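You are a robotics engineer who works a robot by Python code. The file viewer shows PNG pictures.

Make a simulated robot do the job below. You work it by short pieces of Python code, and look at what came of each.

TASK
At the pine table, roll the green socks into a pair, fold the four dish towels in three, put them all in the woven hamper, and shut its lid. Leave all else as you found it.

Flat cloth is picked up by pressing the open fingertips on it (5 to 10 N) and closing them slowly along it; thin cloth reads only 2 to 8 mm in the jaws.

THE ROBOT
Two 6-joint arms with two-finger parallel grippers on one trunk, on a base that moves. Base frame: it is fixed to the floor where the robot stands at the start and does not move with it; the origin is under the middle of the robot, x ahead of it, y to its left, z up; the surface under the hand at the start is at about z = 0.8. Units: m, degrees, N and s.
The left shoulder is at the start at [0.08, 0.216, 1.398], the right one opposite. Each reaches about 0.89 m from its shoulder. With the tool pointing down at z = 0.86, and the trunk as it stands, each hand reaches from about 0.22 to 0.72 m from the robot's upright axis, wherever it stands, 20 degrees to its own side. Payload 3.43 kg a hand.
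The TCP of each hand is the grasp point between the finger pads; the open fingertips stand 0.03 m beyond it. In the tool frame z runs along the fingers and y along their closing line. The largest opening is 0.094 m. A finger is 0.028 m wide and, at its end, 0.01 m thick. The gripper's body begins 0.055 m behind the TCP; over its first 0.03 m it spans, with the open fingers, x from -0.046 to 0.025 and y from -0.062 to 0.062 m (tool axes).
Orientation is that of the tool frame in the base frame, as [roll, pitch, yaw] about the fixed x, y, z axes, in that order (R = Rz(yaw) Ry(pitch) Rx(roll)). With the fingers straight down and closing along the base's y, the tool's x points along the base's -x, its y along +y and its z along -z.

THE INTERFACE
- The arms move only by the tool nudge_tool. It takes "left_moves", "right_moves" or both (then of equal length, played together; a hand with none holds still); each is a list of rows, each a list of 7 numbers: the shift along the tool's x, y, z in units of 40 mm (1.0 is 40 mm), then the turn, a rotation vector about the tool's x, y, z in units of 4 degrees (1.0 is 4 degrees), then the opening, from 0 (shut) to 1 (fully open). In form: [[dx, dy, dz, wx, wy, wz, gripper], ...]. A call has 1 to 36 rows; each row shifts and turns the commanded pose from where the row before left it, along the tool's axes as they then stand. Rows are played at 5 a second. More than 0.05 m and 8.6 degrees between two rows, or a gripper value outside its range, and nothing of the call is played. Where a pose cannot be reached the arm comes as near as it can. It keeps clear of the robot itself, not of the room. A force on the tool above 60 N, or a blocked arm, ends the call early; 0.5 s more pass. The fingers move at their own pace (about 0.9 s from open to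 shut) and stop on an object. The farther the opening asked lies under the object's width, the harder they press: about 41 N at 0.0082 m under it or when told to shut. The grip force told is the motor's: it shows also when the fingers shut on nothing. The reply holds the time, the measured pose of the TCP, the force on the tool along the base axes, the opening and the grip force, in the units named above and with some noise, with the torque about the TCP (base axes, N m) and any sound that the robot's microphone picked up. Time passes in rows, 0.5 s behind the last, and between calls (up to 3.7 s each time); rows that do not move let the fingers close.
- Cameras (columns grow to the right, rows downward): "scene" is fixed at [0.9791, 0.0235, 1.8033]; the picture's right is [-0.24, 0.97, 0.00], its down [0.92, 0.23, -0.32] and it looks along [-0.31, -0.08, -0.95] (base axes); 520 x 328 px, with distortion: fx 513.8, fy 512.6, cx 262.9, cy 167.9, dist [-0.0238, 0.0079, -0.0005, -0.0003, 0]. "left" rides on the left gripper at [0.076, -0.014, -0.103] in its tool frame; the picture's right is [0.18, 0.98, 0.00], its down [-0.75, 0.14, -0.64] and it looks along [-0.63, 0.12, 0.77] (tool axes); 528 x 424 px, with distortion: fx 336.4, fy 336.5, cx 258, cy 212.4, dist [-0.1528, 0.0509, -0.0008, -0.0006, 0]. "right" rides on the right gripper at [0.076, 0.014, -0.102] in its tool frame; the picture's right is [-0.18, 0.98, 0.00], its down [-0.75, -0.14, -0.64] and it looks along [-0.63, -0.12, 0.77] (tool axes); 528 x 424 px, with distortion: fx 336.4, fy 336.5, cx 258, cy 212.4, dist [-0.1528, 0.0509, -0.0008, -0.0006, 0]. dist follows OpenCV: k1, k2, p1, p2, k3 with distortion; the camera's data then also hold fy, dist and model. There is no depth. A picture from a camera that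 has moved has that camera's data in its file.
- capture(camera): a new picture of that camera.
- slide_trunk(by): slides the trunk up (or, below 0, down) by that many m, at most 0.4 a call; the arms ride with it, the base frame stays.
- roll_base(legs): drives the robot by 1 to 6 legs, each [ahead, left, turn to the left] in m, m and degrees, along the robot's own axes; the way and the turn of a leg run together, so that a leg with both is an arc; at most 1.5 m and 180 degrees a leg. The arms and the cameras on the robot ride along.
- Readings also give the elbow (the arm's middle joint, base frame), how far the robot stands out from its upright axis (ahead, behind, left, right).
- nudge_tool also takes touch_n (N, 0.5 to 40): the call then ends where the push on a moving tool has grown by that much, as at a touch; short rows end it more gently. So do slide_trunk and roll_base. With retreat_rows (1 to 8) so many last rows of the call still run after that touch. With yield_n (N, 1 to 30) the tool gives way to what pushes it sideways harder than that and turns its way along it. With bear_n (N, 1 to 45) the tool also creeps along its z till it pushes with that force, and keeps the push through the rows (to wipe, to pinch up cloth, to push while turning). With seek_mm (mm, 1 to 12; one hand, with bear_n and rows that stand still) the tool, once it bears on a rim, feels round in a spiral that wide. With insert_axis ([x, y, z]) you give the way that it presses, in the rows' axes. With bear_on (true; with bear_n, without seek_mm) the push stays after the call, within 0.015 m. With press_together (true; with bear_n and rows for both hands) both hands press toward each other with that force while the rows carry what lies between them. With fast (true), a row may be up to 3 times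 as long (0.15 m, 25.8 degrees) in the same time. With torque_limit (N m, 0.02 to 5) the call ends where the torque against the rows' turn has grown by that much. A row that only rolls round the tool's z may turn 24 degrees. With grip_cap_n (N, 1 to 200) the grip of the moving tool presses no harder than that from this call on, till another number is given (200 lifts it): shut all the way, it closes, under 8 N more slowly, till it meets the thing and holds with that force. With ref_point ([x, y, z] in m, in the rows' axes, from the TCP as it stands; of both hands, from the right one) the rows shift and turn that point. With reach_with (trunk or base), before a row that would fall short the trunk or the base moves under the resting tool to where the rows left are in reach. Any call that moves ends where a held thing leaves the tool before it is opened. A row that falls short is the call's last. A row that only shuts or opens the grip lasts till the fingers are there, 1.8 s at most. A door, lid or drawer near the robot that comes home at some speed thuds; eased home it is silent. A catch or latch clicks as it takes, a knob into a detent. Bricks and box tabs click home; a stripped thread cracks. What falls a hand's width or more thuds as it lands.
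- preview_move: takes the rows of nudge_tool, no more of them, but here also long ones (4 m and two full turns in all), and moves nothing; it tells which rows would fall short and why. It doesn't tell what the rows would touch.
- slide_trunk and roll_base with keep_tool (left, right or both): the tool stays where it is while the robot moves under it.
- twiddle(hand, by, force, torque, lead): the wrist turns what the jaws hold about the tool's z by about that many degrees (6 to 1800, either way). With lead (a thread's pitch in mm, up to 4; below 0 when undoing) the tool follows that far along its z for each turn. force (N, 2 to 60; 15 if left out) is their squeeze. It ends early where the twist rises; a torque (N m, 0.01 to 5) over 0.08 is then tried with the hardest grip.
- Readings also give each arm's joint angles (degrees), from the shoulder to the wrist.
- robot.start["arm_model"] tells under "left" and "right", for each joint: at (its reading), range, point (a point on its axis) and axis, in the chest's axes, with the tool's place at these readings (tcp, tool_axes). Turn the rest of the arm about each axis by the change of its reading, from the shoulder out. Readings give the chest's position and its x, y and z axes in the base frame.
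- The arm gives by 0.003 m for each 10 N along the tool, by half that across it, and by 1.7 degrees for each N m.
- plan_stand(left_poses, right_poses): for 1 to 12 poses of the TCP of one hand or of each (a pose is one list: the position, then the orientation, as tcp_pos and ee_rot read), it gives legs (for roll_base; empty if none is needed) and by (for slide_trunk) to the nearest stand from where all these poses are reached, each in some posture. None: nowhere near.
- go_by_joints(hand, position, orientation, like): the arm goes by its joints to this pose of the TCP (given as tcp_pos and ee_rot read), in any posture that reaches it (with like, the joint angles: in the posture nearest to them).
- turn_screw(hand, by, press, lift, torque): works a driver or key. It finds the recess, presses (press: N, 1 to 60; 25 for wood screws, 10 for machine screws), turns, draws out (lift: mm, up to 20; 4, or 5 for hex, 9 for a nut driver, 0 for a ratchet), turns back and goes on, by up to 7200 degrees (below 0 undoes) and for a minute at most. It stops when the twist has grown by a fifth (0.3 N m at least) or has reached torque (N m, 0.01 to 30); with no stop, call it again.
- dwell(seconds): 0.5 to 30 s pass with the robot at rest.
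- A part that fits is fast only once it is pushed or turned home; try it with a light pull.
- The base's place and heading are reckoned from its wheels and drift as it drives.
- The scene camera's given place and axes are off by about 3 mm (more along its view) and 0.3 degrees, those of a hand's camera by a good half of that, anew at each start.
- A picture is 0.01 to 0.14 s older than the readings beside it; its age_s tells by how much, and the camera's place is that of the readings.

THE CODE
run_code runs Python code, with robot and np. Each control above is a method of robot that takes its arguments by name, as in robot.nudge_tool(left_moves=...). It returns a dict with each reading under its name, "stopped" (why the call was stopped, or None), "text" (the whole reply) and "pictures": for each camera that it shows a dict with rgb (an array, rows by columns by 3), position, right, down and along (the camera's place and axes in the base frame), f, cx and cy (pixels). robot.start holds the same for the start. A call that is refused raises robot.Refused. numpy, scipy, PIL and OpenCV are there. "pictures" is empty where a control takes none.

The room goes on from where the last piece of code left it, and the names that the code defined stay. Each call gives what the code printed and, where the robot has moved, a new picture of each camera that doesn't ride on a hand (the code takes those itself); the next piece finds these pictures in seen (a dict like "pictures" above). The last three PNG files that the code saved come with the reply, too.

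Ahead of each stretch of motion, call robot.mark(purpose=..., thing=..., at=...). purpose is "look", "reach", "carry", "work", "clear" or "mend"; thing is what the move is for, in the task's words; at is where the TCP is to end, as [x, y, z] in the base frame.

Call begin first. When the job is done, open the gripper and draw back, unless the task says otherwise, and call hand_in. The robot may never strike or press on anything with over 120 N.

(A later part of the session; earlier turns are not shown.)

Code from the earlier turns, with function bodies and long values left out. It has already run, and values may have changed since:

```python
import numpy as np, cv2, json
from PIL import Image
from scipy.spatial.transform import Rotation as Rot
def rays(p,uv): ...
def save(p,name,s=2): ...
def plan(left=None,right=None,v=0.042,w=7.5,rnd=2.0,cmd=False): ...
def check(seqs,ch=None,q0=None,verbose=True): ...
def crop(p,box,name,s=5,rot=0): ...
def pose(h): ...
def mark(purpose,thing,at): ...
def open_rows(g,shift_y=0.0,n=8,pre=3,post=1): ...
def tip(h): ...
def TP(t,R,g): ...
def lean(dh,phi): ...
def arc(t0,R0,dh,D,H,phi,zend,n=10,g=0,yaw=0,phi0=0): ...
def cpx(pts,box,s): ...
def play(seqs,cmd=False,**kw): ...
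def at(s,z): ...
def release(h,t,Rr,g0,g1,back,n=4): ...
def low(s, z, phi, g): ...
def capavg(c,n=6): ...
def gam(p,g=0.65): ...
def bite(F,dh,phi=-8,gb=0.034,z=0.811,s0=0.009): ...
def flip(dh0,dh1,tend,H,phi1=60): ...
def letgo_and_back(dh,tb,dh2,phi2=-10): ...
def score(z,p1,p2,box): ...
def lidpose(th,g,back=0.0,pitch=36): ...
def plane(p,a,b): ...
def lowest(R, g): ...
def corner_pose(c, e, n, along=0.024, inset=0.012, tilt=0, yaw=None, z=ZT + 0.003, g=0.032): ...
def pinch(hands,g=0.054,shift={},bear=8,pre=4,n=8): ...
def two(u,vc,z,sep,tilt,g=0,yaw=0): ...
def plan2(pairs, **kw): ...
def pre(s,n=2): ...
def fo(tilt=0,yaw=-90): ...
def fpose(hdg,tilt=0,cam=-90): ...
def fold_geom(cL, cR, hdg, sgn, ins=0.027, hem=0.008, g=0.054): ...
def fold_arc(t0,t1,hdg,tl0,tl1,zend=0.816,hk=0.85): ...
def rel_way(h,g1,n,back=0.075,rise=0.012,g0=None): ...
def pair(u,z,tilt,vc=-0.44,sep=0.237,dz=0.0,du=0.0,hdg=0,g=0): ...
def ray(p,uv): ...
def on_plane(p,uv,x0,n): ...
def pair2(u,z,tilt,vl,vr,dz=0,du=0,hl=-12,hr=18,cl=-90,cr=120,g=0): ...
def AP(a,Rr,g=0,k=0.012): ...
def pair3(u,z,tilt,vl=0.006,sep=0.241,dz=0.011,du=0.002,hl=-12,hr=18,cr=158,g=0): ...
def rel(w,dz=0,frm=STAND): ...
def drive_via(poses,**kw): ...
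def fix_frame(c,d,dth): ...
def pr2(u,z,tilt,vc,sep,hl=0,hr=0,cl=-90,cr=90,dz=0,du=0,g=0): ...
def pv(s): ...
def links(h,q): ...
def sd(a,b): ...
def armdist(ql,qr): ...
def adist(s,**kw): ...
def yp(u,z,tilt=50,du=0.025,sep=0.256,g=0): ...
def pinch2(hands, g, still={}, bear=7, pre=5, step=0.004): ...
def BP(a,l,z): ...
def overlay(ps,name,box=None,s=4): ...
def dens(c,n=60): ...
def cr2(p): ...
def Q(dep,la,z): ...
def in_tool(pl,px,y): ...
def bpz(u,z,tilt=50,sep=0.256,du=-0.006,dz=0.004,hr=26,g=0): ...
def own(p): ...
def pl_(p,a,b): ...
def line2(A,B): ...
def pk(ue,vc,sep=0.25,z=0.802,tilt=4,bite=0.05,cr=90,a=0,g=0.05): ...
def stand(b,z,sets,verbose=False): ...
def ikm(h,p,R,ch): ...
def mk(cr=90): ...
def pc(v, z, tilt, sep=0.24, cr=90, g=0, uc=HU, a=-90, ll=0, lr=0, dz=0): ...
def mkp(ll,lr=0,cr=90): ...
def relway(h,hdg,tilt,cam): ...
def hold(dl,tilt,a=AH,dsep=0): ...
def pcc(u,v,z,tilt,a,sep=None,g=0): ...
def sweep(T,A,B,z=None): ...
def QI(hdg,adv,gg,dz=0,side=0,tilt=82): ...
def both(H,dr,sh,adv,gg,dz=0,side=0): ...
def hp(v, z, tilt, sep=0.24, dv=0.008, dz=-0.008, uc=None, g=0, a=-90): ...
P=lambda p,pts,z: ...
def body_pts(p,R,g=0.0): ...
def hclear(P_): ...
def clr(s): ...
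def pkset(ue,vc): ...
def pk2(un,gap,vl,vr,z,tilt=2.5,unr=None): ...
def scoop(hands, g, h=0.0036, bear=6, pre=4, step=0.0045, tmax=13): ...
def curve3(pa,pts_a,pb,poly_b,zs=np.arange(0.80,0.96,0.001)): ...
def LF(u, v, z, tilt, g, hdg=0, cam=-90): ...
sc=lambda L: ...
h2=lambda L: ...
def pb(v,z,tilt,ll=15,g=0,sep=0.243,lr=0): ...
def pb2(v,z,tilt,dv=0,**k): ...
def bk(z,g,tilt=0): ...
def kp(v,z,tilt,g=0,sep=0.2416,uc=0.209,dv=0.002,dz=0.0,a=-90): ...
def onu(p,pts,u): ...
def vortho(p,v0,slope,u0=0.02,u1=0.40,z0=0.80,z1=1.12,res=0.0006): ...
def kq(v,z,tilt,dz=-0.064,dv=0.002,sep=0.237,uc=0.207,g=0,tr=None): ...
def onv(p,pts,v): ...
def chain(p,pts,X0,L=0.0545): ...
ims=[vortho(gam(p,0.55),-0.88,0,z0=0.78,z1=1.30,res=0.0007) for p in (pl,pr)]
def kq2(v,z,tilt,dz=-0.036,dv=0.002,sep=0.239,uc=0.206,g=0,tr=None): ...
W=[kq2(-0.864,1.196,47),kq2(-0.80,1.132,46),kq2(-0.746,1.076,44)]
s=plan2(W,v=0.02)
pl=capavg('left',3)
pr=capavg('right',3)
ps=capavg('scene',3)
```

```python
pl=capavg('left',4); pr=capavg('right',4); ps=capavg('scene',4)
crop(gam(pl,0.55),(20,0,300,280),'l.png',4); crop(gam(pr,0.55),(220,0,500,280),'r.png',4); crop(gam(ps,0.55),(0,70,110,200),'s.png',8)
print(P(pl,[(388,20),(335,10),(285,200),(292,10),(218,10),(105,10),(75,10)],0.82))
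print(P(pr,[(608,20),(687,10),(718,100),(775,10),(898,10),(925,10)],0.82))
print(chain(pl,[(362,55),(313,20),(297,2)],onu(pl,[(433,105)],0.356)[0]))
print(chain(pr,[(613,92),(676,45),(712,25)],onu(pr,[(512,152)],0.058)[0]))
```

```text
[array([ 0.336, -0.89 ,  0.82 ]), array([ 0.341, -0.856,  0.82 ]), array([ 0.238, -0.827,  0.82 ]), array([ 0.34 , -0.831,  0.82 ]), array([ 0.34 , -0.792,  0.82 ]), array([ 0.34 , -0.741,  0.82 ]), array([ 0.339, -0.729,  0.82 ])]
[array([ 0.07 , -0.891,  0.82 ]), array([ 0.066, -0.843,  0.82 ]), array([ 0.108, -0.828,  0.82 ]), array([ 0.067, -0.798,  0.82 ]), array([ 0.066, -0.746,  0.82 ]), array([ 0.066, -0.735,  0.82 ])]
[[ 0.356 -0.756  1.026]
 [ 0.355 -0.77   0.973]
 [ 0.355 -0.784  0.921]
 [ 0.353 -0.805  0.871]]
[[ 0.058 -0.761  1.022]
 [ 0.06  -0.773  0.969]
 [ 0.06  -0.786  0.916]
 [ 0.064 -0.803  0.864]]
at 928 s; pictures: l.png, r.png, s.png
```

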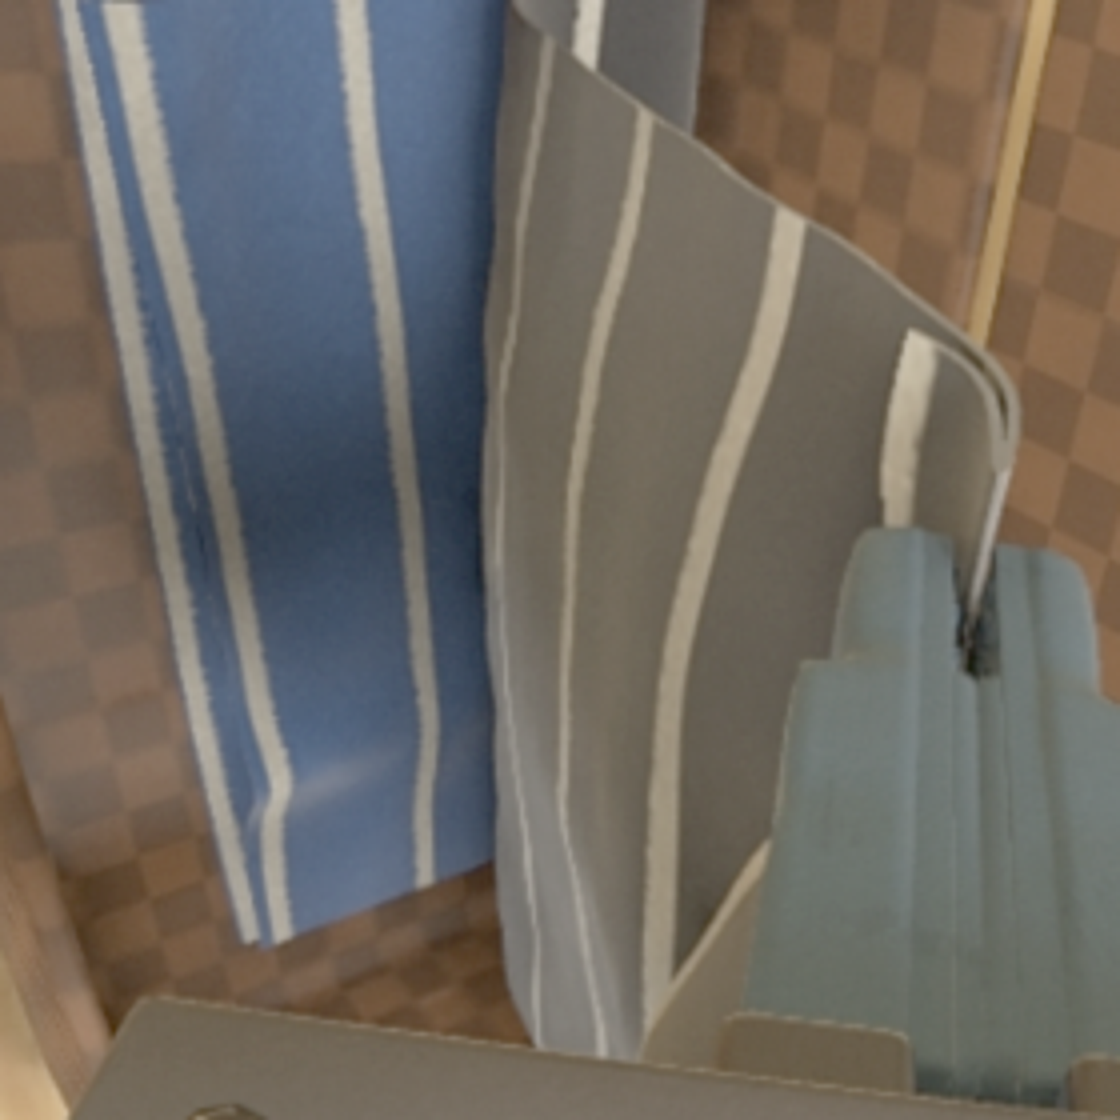

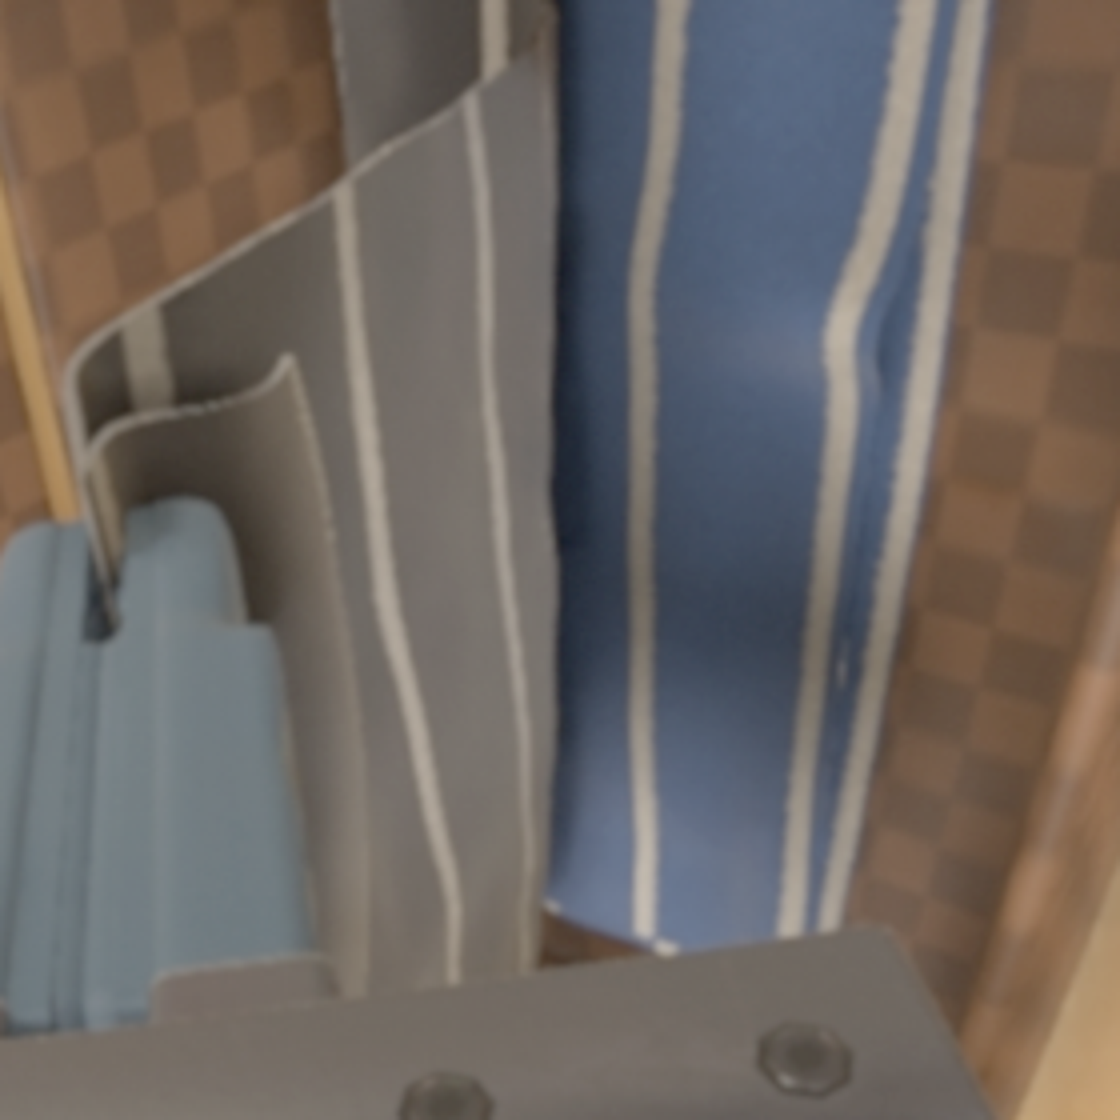

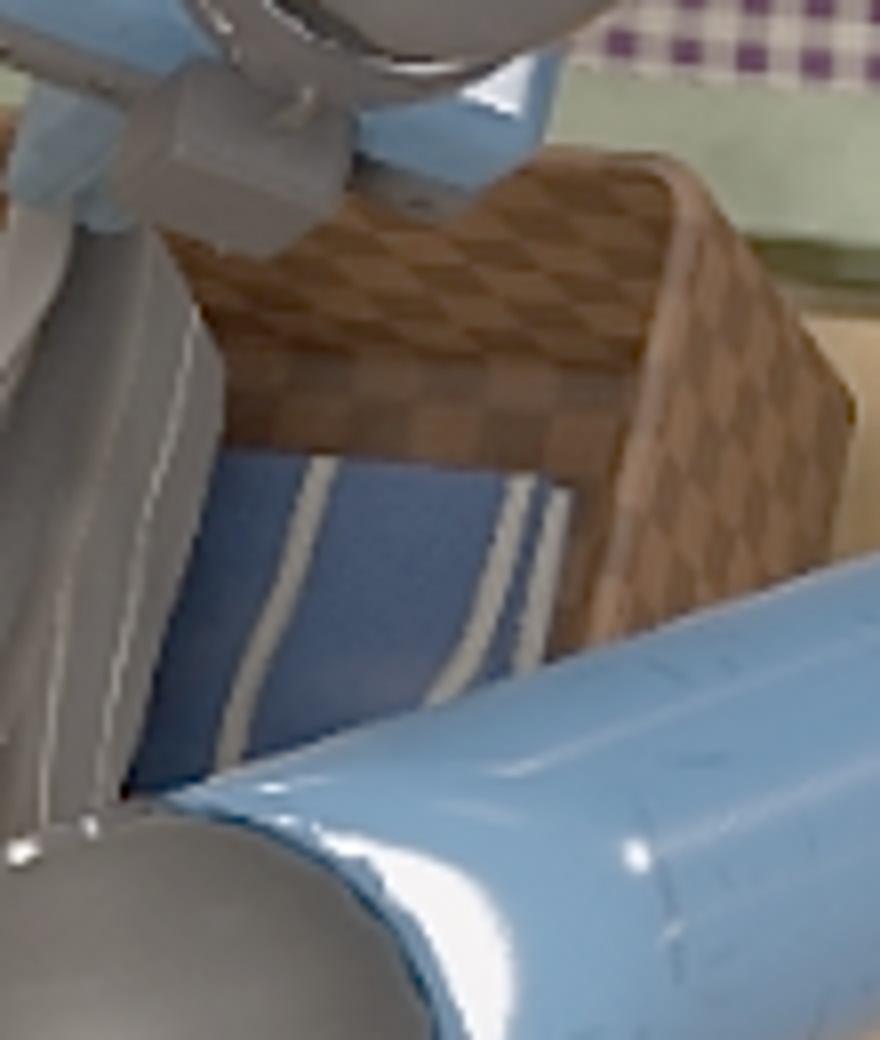

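```python
p,R=pose('left'); t=tip('left')
R2=R@Rot.from_euler('y',11,degrees=True).as_matrix()
s=plan(left=[TP(t,R2,0)],w=5); check(s); print(clr(s),min(adist(s)))
mark('look','black dish towel',s['left'][-1][0])
r=play(s)
pl=capavg('left',5)
crop(gam(pl,0.55),(90,0,260,130),'l.png',7); save(gam(pl,0.55),'l2.png',2)
```

```text
left 5 rows; worst err 0.0000 at 4 qmin [  11.   20.    0.  105.   19.  -94. -126.] qmax [  15.   24.    0.  111.   30.  -89. -122.] end [  11.   20.    0.  111.   19.  -89. -122.]
{'left': 0.144} 0.148
t 928.8 stopped: None
  left [ 0.32   -0.726   1.0981] z [ 0.19 -0.68 -0.71] y [-0.   -0.72  0.69] F [-0.6 -1.5 -1.6] gap 0.0029 gf 5.6 q [11, 20, 0, 111, 19, -90, -122]
  right [ 0.0865 -0.7272  1.0619] z [ 0.   -0.7  -0.71] y [-0.    0.71 -0.7 ] F [-0.5 -1.7 -1.3] gap 0.0023 gf 41.2 q [-49, 23, 0, 99, -46, -107, -29]
  base [ -0.239  -0.332 -57.   ] chest z 1.3908
  | stops so far: 1
at 930 s; pictures: scene, l.png, l2.png
```

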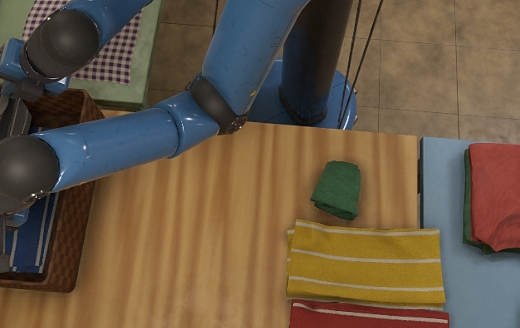

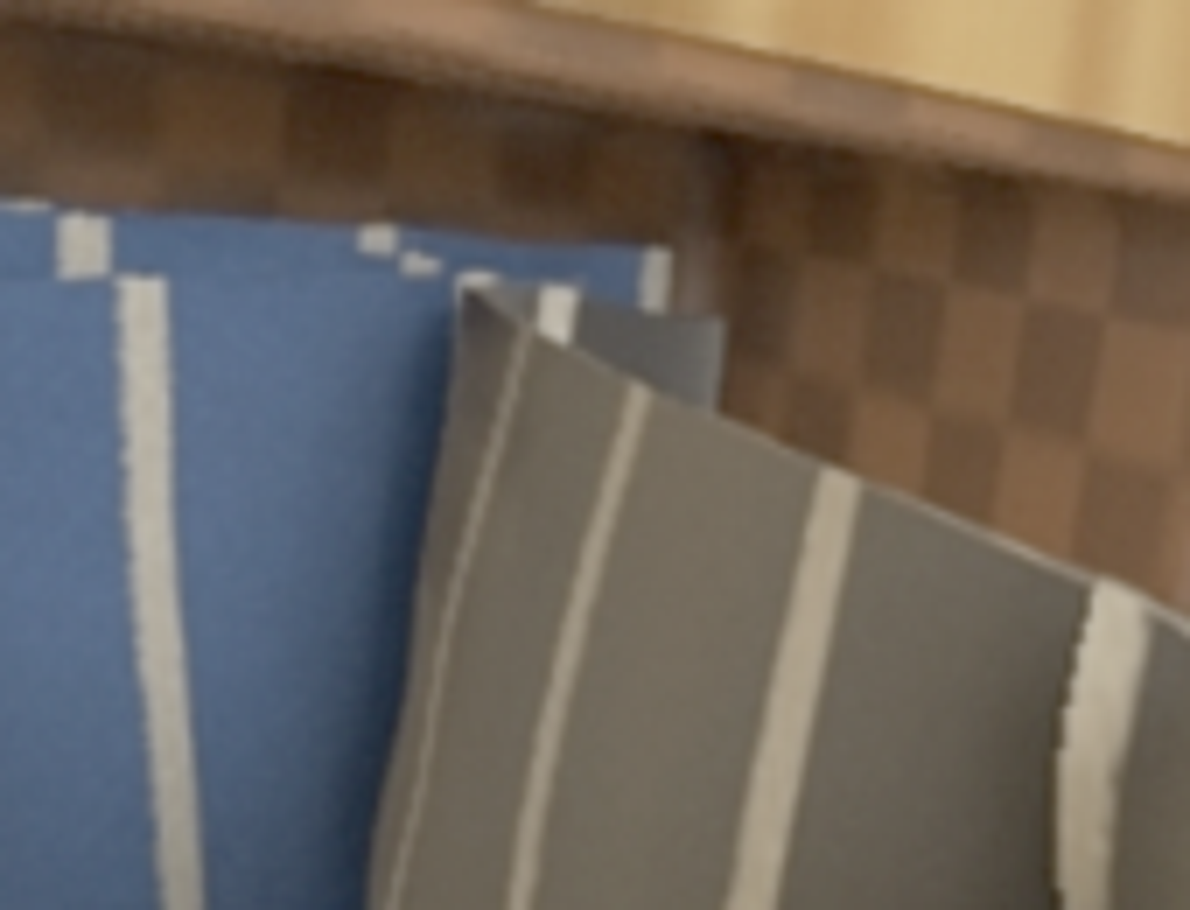

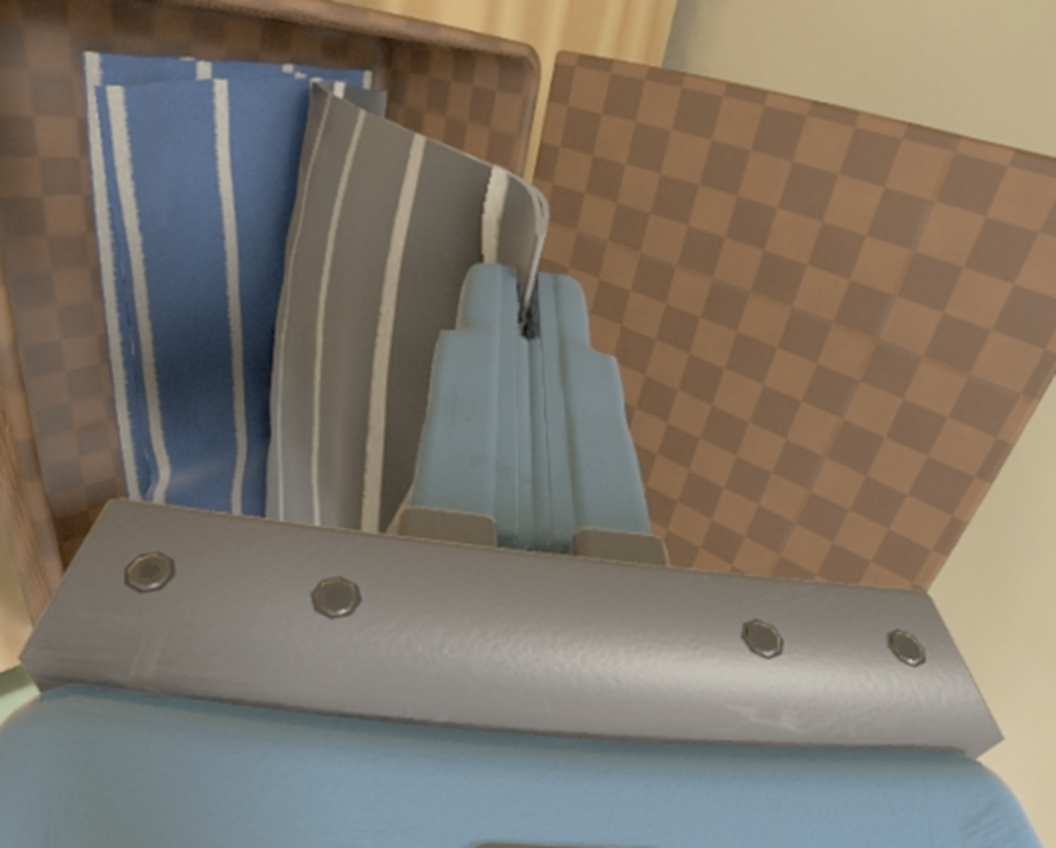

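```python
def lnL(pr_,deg):
    (p,R,g),Rr=pr_; t=p+0.03*R[:,2]
    return TP(t,R@Rot.from_euler('y',deg,degrees=True).as_matrix(),g),Rr
W=[lnL(kq2(-0.845,1.152,46),9)]
s=plan2(W,v=0.025); check(s); print(clr(s),min(adist(s)))
mark('mend','black dish towel',W[-1][0][0])
r=play(s)
pl=capavg('left',4); pr=capavg('right',4)
save(gam(pl,0.55),'l.png',2); save(gam(pr,0.55),'r.png',2); crop(gam(pl,0.55),(0,0,200,260),'l2.png',4)
```

```text
left 7 rows; worst err 0.0000 at 4 qmin [   4.   21.    0.   98.   18.  -90. -122.] qmax [  10.   36.    0.  110.   19.  -90. -116.] end [   4.   36.    0.   98.   18.  -90. -116.]
right 7 rows; worst err 0.0000 at 0 qmin [ -48.   23.    0.   99.  -46. -107.  -42.] qmax [ -38.   32.    0.  100.  -45. -106.  -30.] end [ -38.   32.    0.   99.  -45. -106.  -42.]
{'left': 0.072, 'right': 0.068} 0.148
t 931.8 stopped: None
  left [ 0.3202 -0.8231  1.1725] z [ 0.15 -0.71 -0.69] y [ 0.   -0.7   0.72] F [-1.4 -1.9 -2.1] gap 0.0029 gf 5.2 q [4, 36, 0, 98, 18, -90, -116]
  right [ 0.0852 -0.8255  1.1372] z [ 0.   -0.72 -0.7 ] y [ 0.    0.7  -0.72] F [-0.3  0.1 -3.2] gap 0.0023 gf 40.7 q [-37, 31, 0, 99, -44, -106, -42]
  base [ -0.239  -0.332 -57.   ] chest z 1.3907
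  | stops so far: 1
at 933 s; pictures: scene, l.png, r.png, l2.png
```

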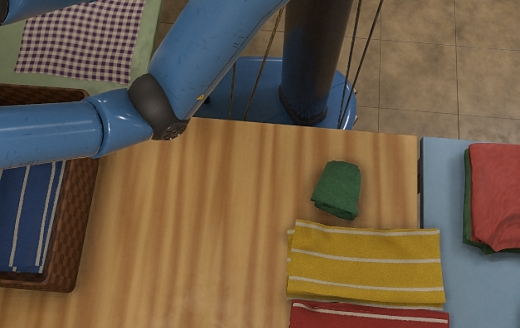

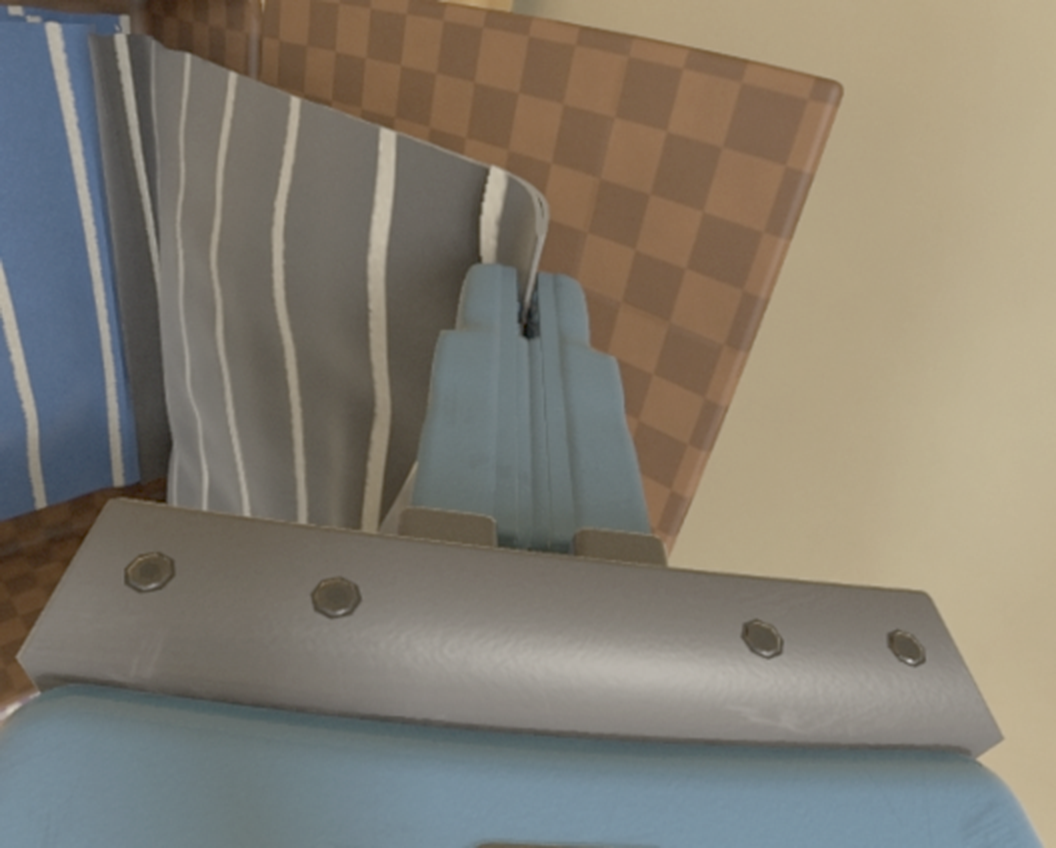

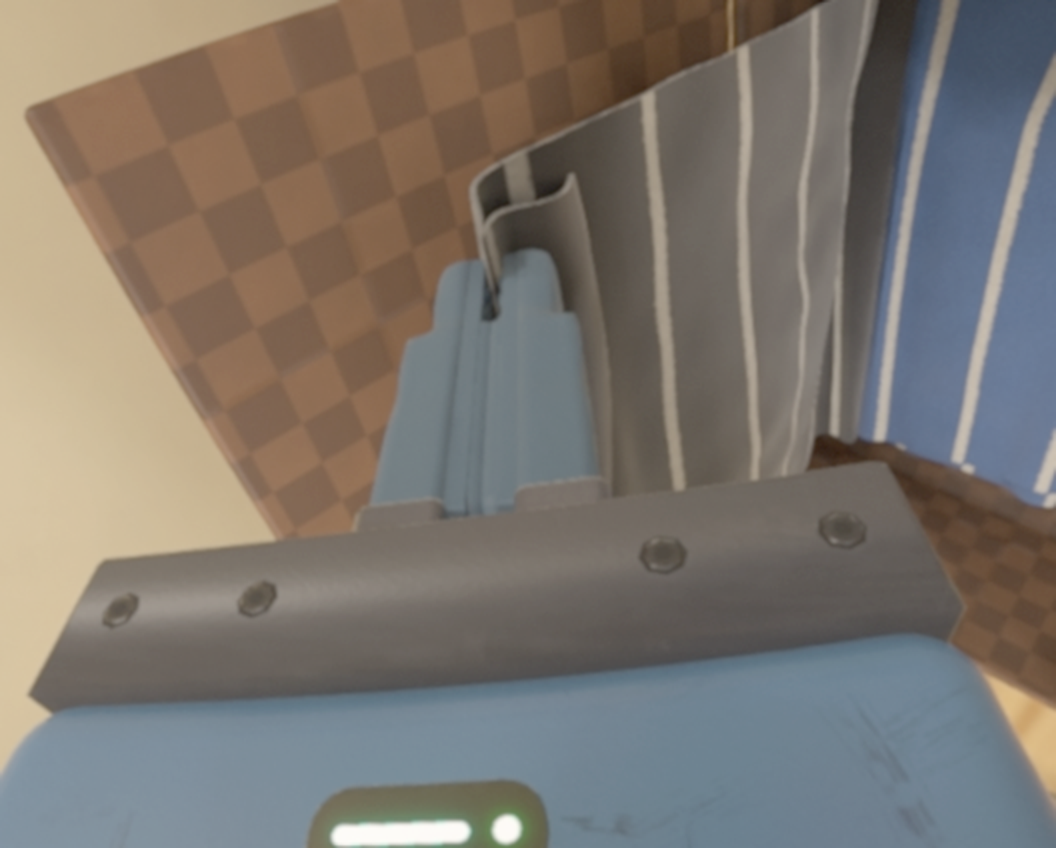

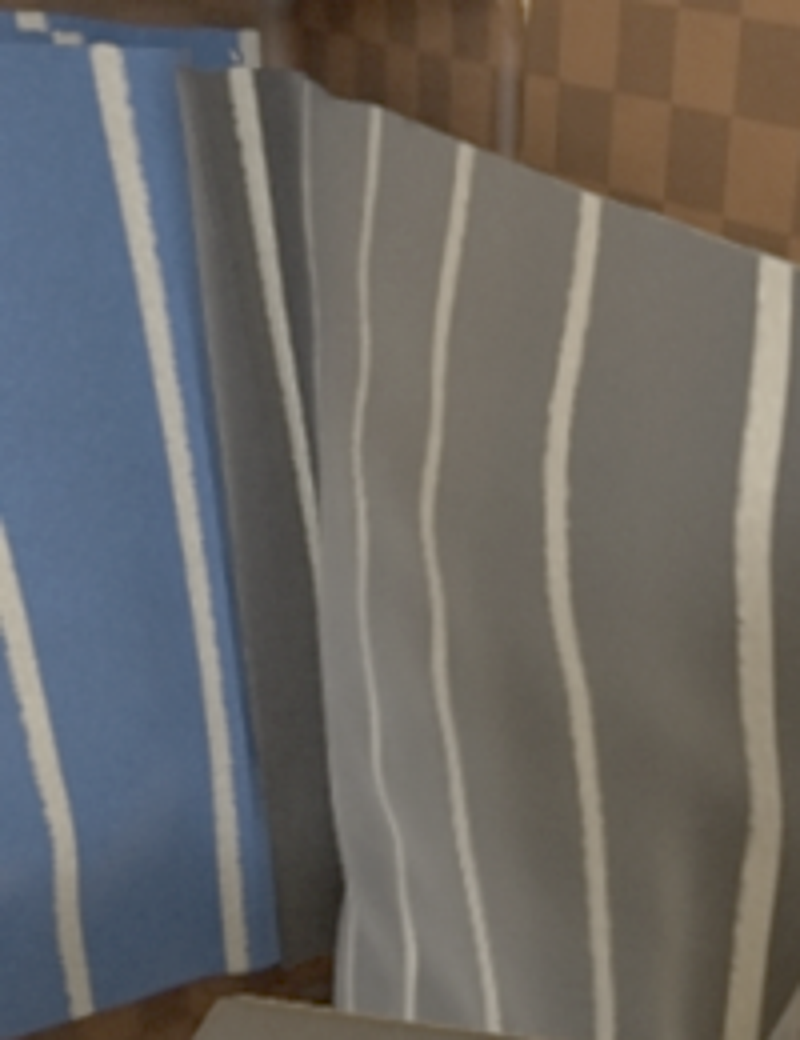

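```python
W=[lnL(kq2(-0.815,1.166,48),9),lnL(kq2(-0.775,1.153,49),9)]
s=plan2(W,v=0.016); check(s); print(clr(s),min(adist(s)))
mark('mend','black dish towel',W[-1][0][0])
r=play(s)
pl=capavg('left',4); pr=capavg('right',4)
save(gam(pl,0.55),'l.png',2); save(gam(pr,0.55),'r.png',2); crop(gam(pl,0.55),(60,0,260,260),'l2.png',4)
```

```text
left 7 rows; worst err 0.0000 at 0 qmin [   4.   28.    0.   99.   18.  -94. -118.] qmax [  10.   36.    0.  111.   23.  -91. -116.] end [  10.   28.    0.  111.   23.  -94. -118.]
right 7 rows; worst err 0.0000 at 6 qmin [ -47.   28.    0.  100.  -52. -109.  -42.] qmax [ -38.   31.    0.  103.  -45. -106.  -39.] end [ -47.   28.    0.  103.  -52. -109.  -39.]
{'left': 0.077, 'right': 0.072} 0.163
t 934.2 stopped: None
  left [ 0.321  -0.7524  1.1718] z [ 0.16 -0.74 -0.65] y [ 0.   -0.66  0.75] F [-1.5 -4.3 -0.3] gap 0.0029 gf 5.2 q [10, 28, 0, 111, 23, -94, -118]
  right [ 0.0871 -0.7541  1.1362] z [-0.   -0.75 -0.66] y [ 0.    0.66 -0.75] F [-0.2 -1.5 -0.2] gap 0.0023 gf 41.5 q [-47, 28, 0, 103, -52, -110, -38]
  base [ -0.239  -0.332 -57.   ] chest z 1.3908
  | stops so far: 1
at 935 s; pictures: scene, l.png, r.png, l2.png
```

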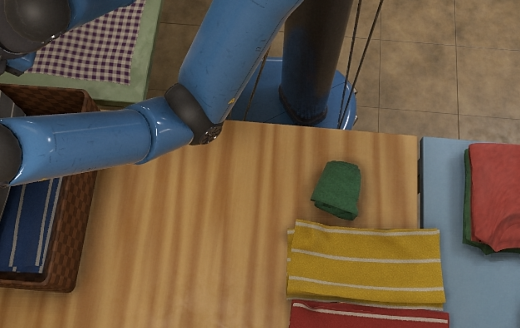

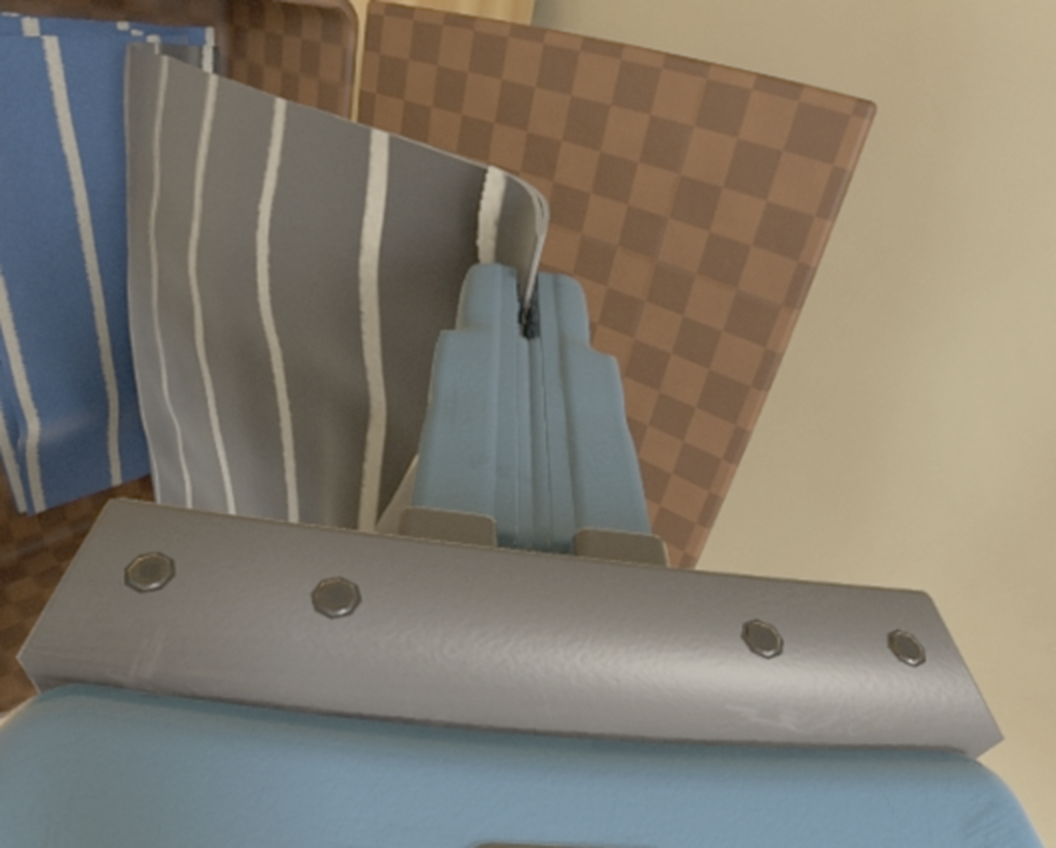

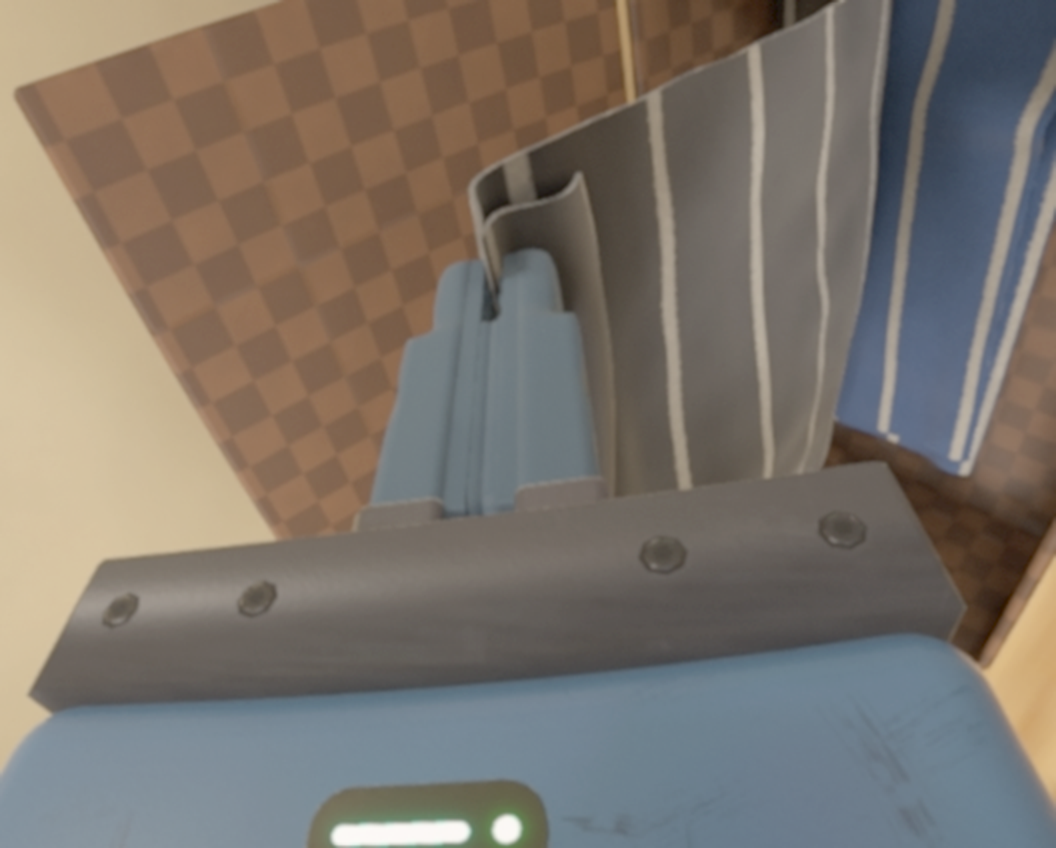

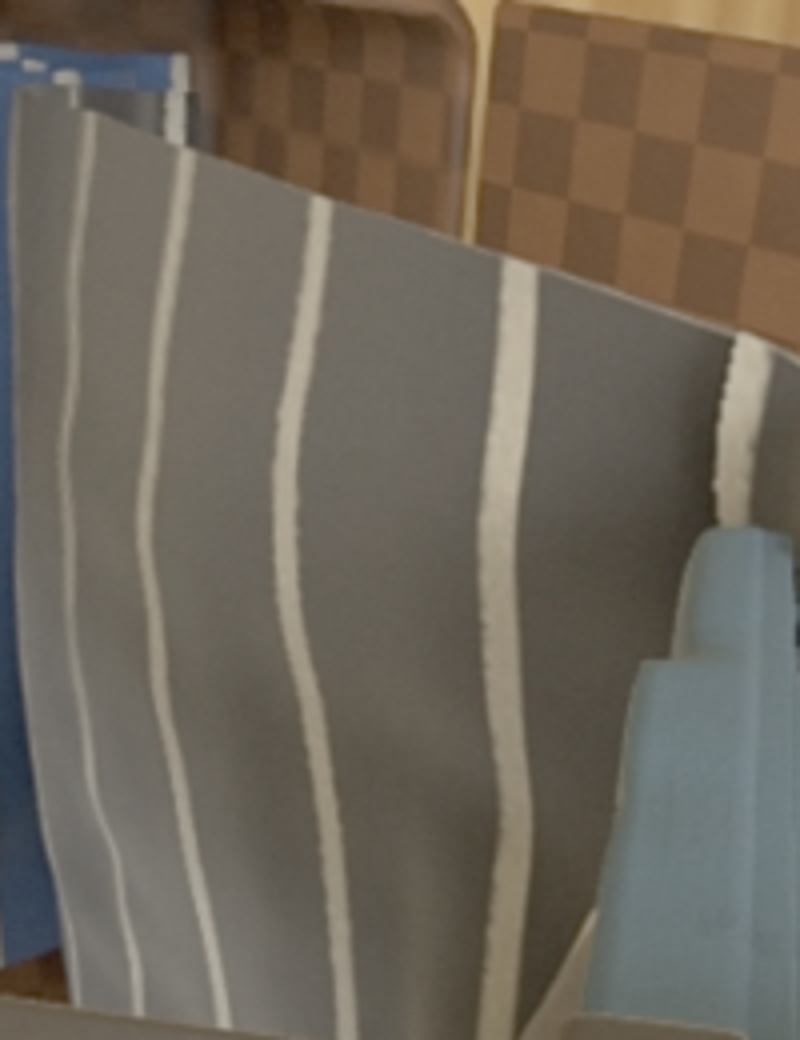

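```python
W=[lnL(kq2(-0.748,1.117,47),5),kq2(-0.740,1.081,45),kq2(-0.765,1.050,43),kq2(-0.805,1.006,41)]
s=plan2(W,v=0.018,rnd=1.0); check(s); print(clr(s),min(adist(s)))
mark('work','black dish towel',W[-1][0][0])
r=play(s)
pl=capavg('left',4); pr=capavg('right',4); ps=capavg('scene',3)
save(gam(pl,0.55),'l.png',2); save(gam(pr,0.55),'r.png',2); crop(gam(ps),(0,60,130,310),'s.png',4)
```

```text
left 11 rows; worst err 0.0000 at 9 qmin [   9.   24.    0.   88.   24.  -95. -128.] qmax [  16.   27.    0.  111.   32.  -83. -118.] end [   9.   27.    0.   88.   26.  -83. -128.]
right 11 rows; worst err 0.0000 at 0 qmin [ -49.   22.    0.   89.  -51. -110.  -37.] qmax [-40.  28.   0. 103. -39. -95. -26.] end [-40.  22.   0.  89. -39. -95. -26.]
{'left': 0.079, 'right': 0.063} 0.163
t 937.9 stopped: None
  left [ 0.3265 -0.7856  1.0292] z [ 0.   -0.66 -0.75] y [-0.   -0.75  0.66] F [-0.4 -2.9 -0.2] gap 0.0029 gf 5.1 q [9, 27, 0, 88, 26, -83, -128]
  right [ 0.087  -0.7876  0.9925] z [ 0.   -0.66 -0.75] y [-0.    0.75 -0.66] F [ 0.2  0.8 -0.7] gap 0.0023 gf 41.3 q [-40, 22, 0, 89, -39, -95, -26]
  base [ -0.239  -0.332 -57.   ] chest z 1.3908
  | stops so far: 1
at 939 s; pictures: scene, l.png, r.png, s.png
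```

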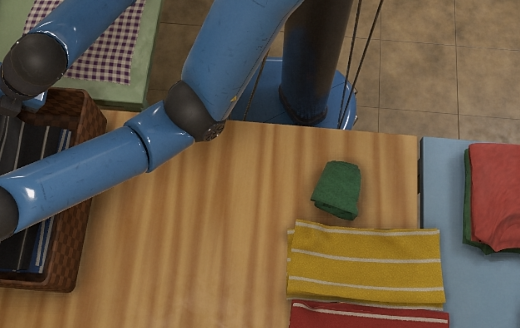

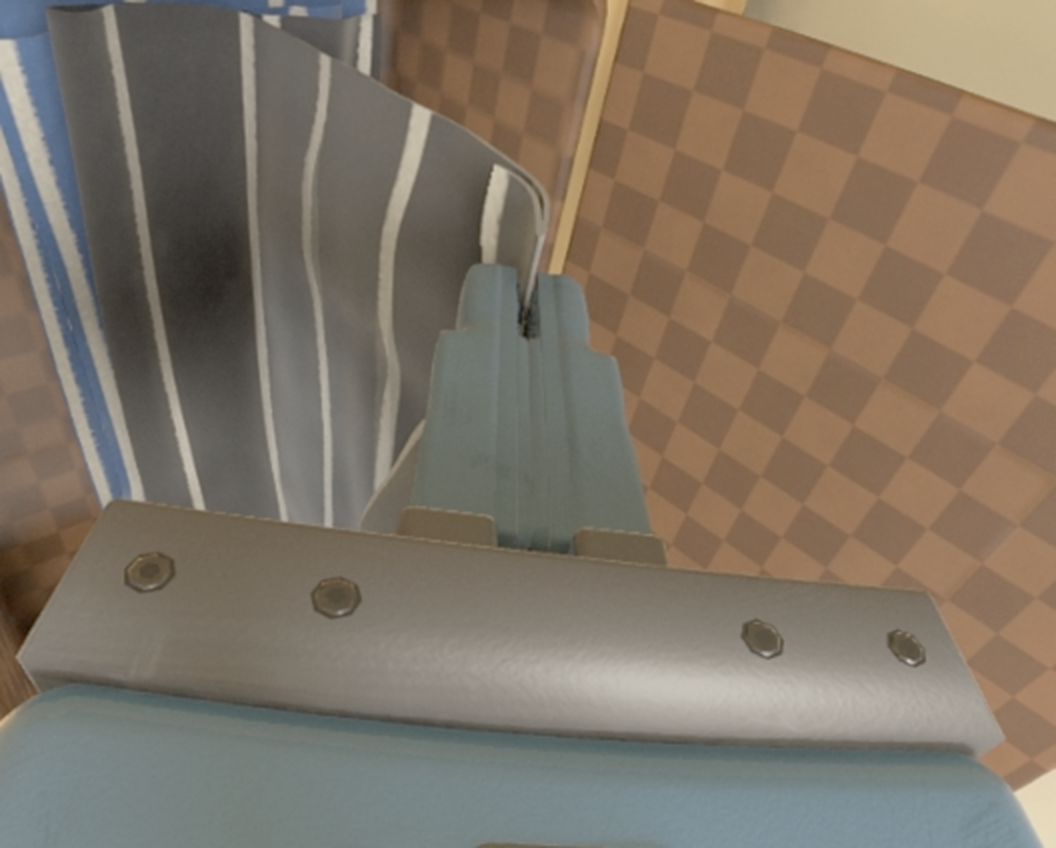

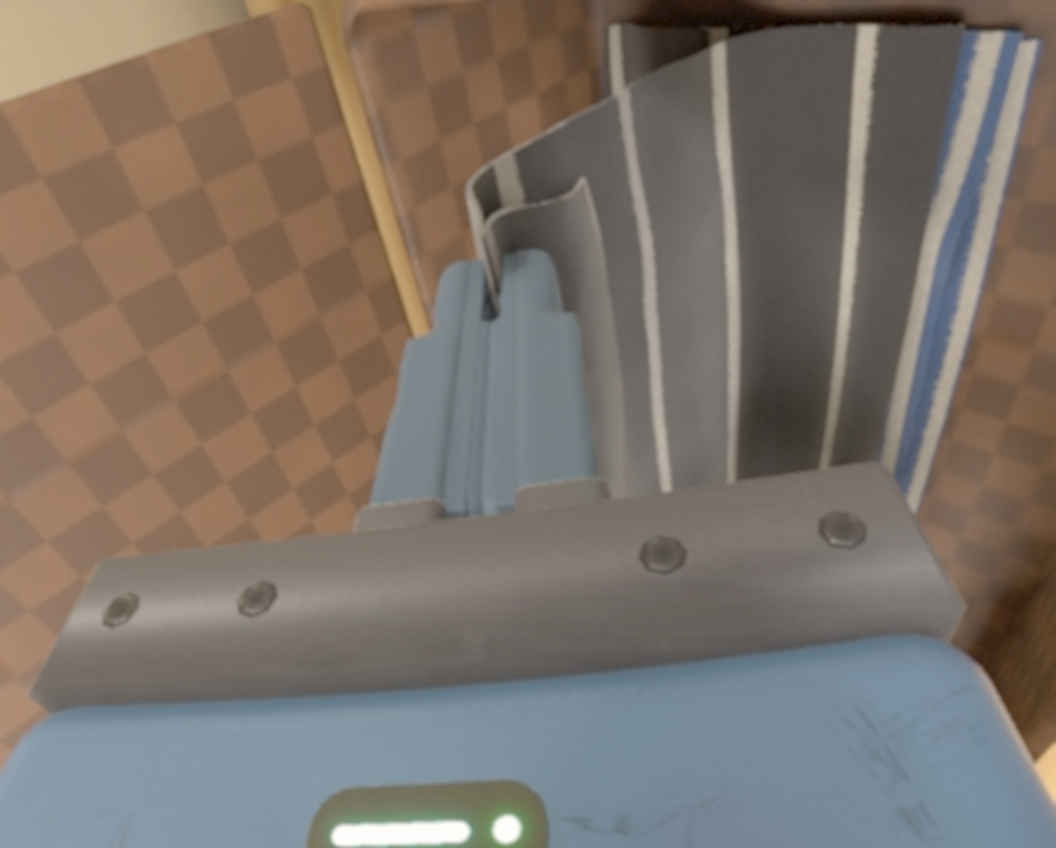

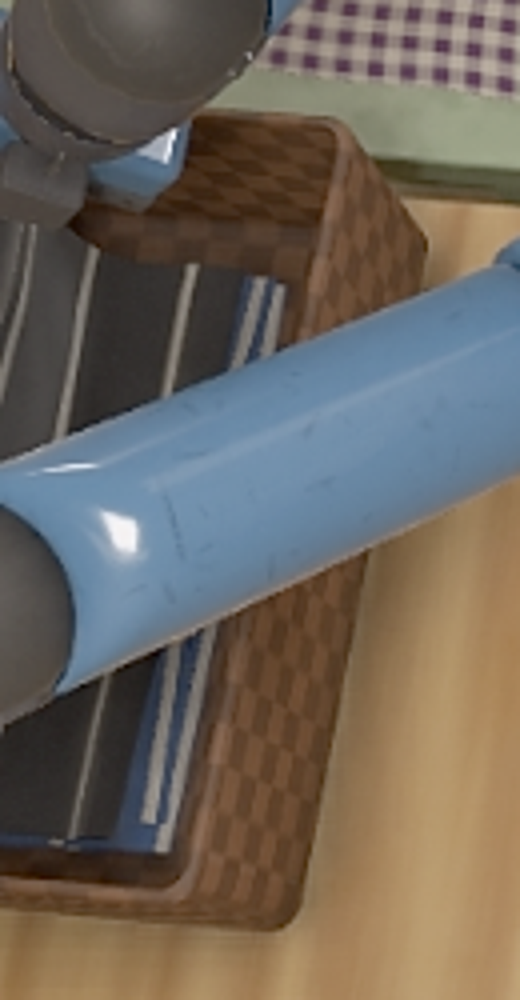

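```python
print('L',P(pl,[(377,18),(368,18),(272,16),(48,10),(110,8),(245,15),(100,340),(160,340)],0.822))
print('R',P(pr,[(608,26),(616,26),(717,30),(963,24),(868,26),(720,42),(895,370),(840,370)],0.822))
print(chain(pl,[(324,55),(245,15),(110,8)],onu(pl,[(421,107)],0.356)[0]))
print(chain(pr,[(623,90),(720,42),(868,26)],onu(pr,[(503,156)],0.058)[0]))
print(tip('left'),tip('right'))
```

```text
L [array([ 0.351, -0.881,  0.822]), array([ 0.351, -0.877,  0.822]), array([ 0.351, -0.833,  0.822]), array([ 0.352, -0.755,  0.822]), array([ 0.353, -0.774,  0.822]), array([ 0.351, -0.822,  0.822]), array([ 0.224, -0.75 ,  0.822]), array([ 0.216, -0.775,  0.822])]
R [array([ 0.057, -0.881,  0.822]), array([ 0.058, -0.877,  0.822]), array([ 0.06 , -0.834,  0.822]), array([ 0.057, -0.755,  0.822]), array([ 0.058, -0.782,  0.822]), array([ 0.064, -0.833,  0.822]), array([ 0.183, -0.756,  0.822]), array([ 0.191, -0.778,  0.822])]
[[ 0.356 -0.81   0.957]
 [ 0.355 -0.813  0.903]
 [ 0.356 -0.811  0.848]
 [ 0.35  -0.778  0.805]]
[[ 0.058 -0.819  0.953]
 [ 0.059 -0.823  0.899]
 [ 0.059 -0.821  0.844]
 [ 0.062 -0.788  0.801]]
[ 0.3266 -0.8054  1.0066] [ 0.0871 -0.8074  0.97  ]
at 939 s; pictures: none, as the robot has not moved
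```

```python
def k2h(L,Rr,g=0,ul=0.3262,ur=0.0870):
    return TP([ul,L[0],L[1]],fpose(-90,L[2],-90),g),TP([ur,Rr[0],Rr[1]],fpose(-90,Rr[2],90),g)
W=[k2h((-0.877,0.946,43),(-0.877,0.910,43)),k2h((-0.876,0.927,40),(-0.877,0.891,40)),k2h((-0.842,0.906,28),(-0.858,0.880,28))]
s=plan2(W,v=0.018,rnd=0.8,w=5); check(s); print(clr(s),min(adist(s)))
print([round(hclear(body_pts(p,R,0)),3) for p,R,g in s['right']])
```

```text
left 10 rows; worst err 0.0000 at 5 qmin [   4.   27.    0.   59.   17.  -81. -132.] qmax [   9.   36.    0.   86.   27.  -64. -128.] end [   4.   36.    0.   59.   17.  -73. -128.]
right 10 rows; worst err 0.0000 at 6 qmin [-40.  22.   0.  71. -39. -94. -27.] qmax [-30.  27.   0.  88. -25. -79. -23.] end [-30.  27.   0.  71. -25. -84. -27.]
{'left': 0.015, 'right': 0.011} 0.18
[0.06, 0.056, 0.053, 0.037, 0.023, 0.012, 0.011, 0.017, 0.023, 0.028]
at 939 s; pictures: none, as the robot has not moved
```

```python
mark('work','black dish towel',W[-1][0][0])
r=play(s)
pl=capavg('left',4); pr=capavg('right',4); ps=capavg('scene',3)
save(gam(pl,0.55),'l.png',2); save(gam(pr,0.55),'r.png',2); crop(gam(ps),(0,60,130,310),'s.png',4)
```

```text
t 941.0 stopped: None
  left [ 0.326  -0.8289  0.9316] z [-0.   -0.47 -0.88] y [ 0.   -0.88  0.47] F [-0.4 -3.2 -0.4] gap 0.0029 gf 5.4 q [4, 36, 0, 59, 17, -73, -128]
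  right [ 0.0866 -0.8442  0.9067] z [-0.01 -0.47 -0.88] y [ 0.    0.88 -0.47] F [-0.3 -0.7 -0.3] gap 0.0023 gf 41.1 q [-30, 27, 0, 71, -25, -85, -27]
  base [ -0.239  -0.332 -57.   ] chest z 1.3907
  | stops so far: 1
at 941 s; pictures: scene, l.png, r.png, s.png
```

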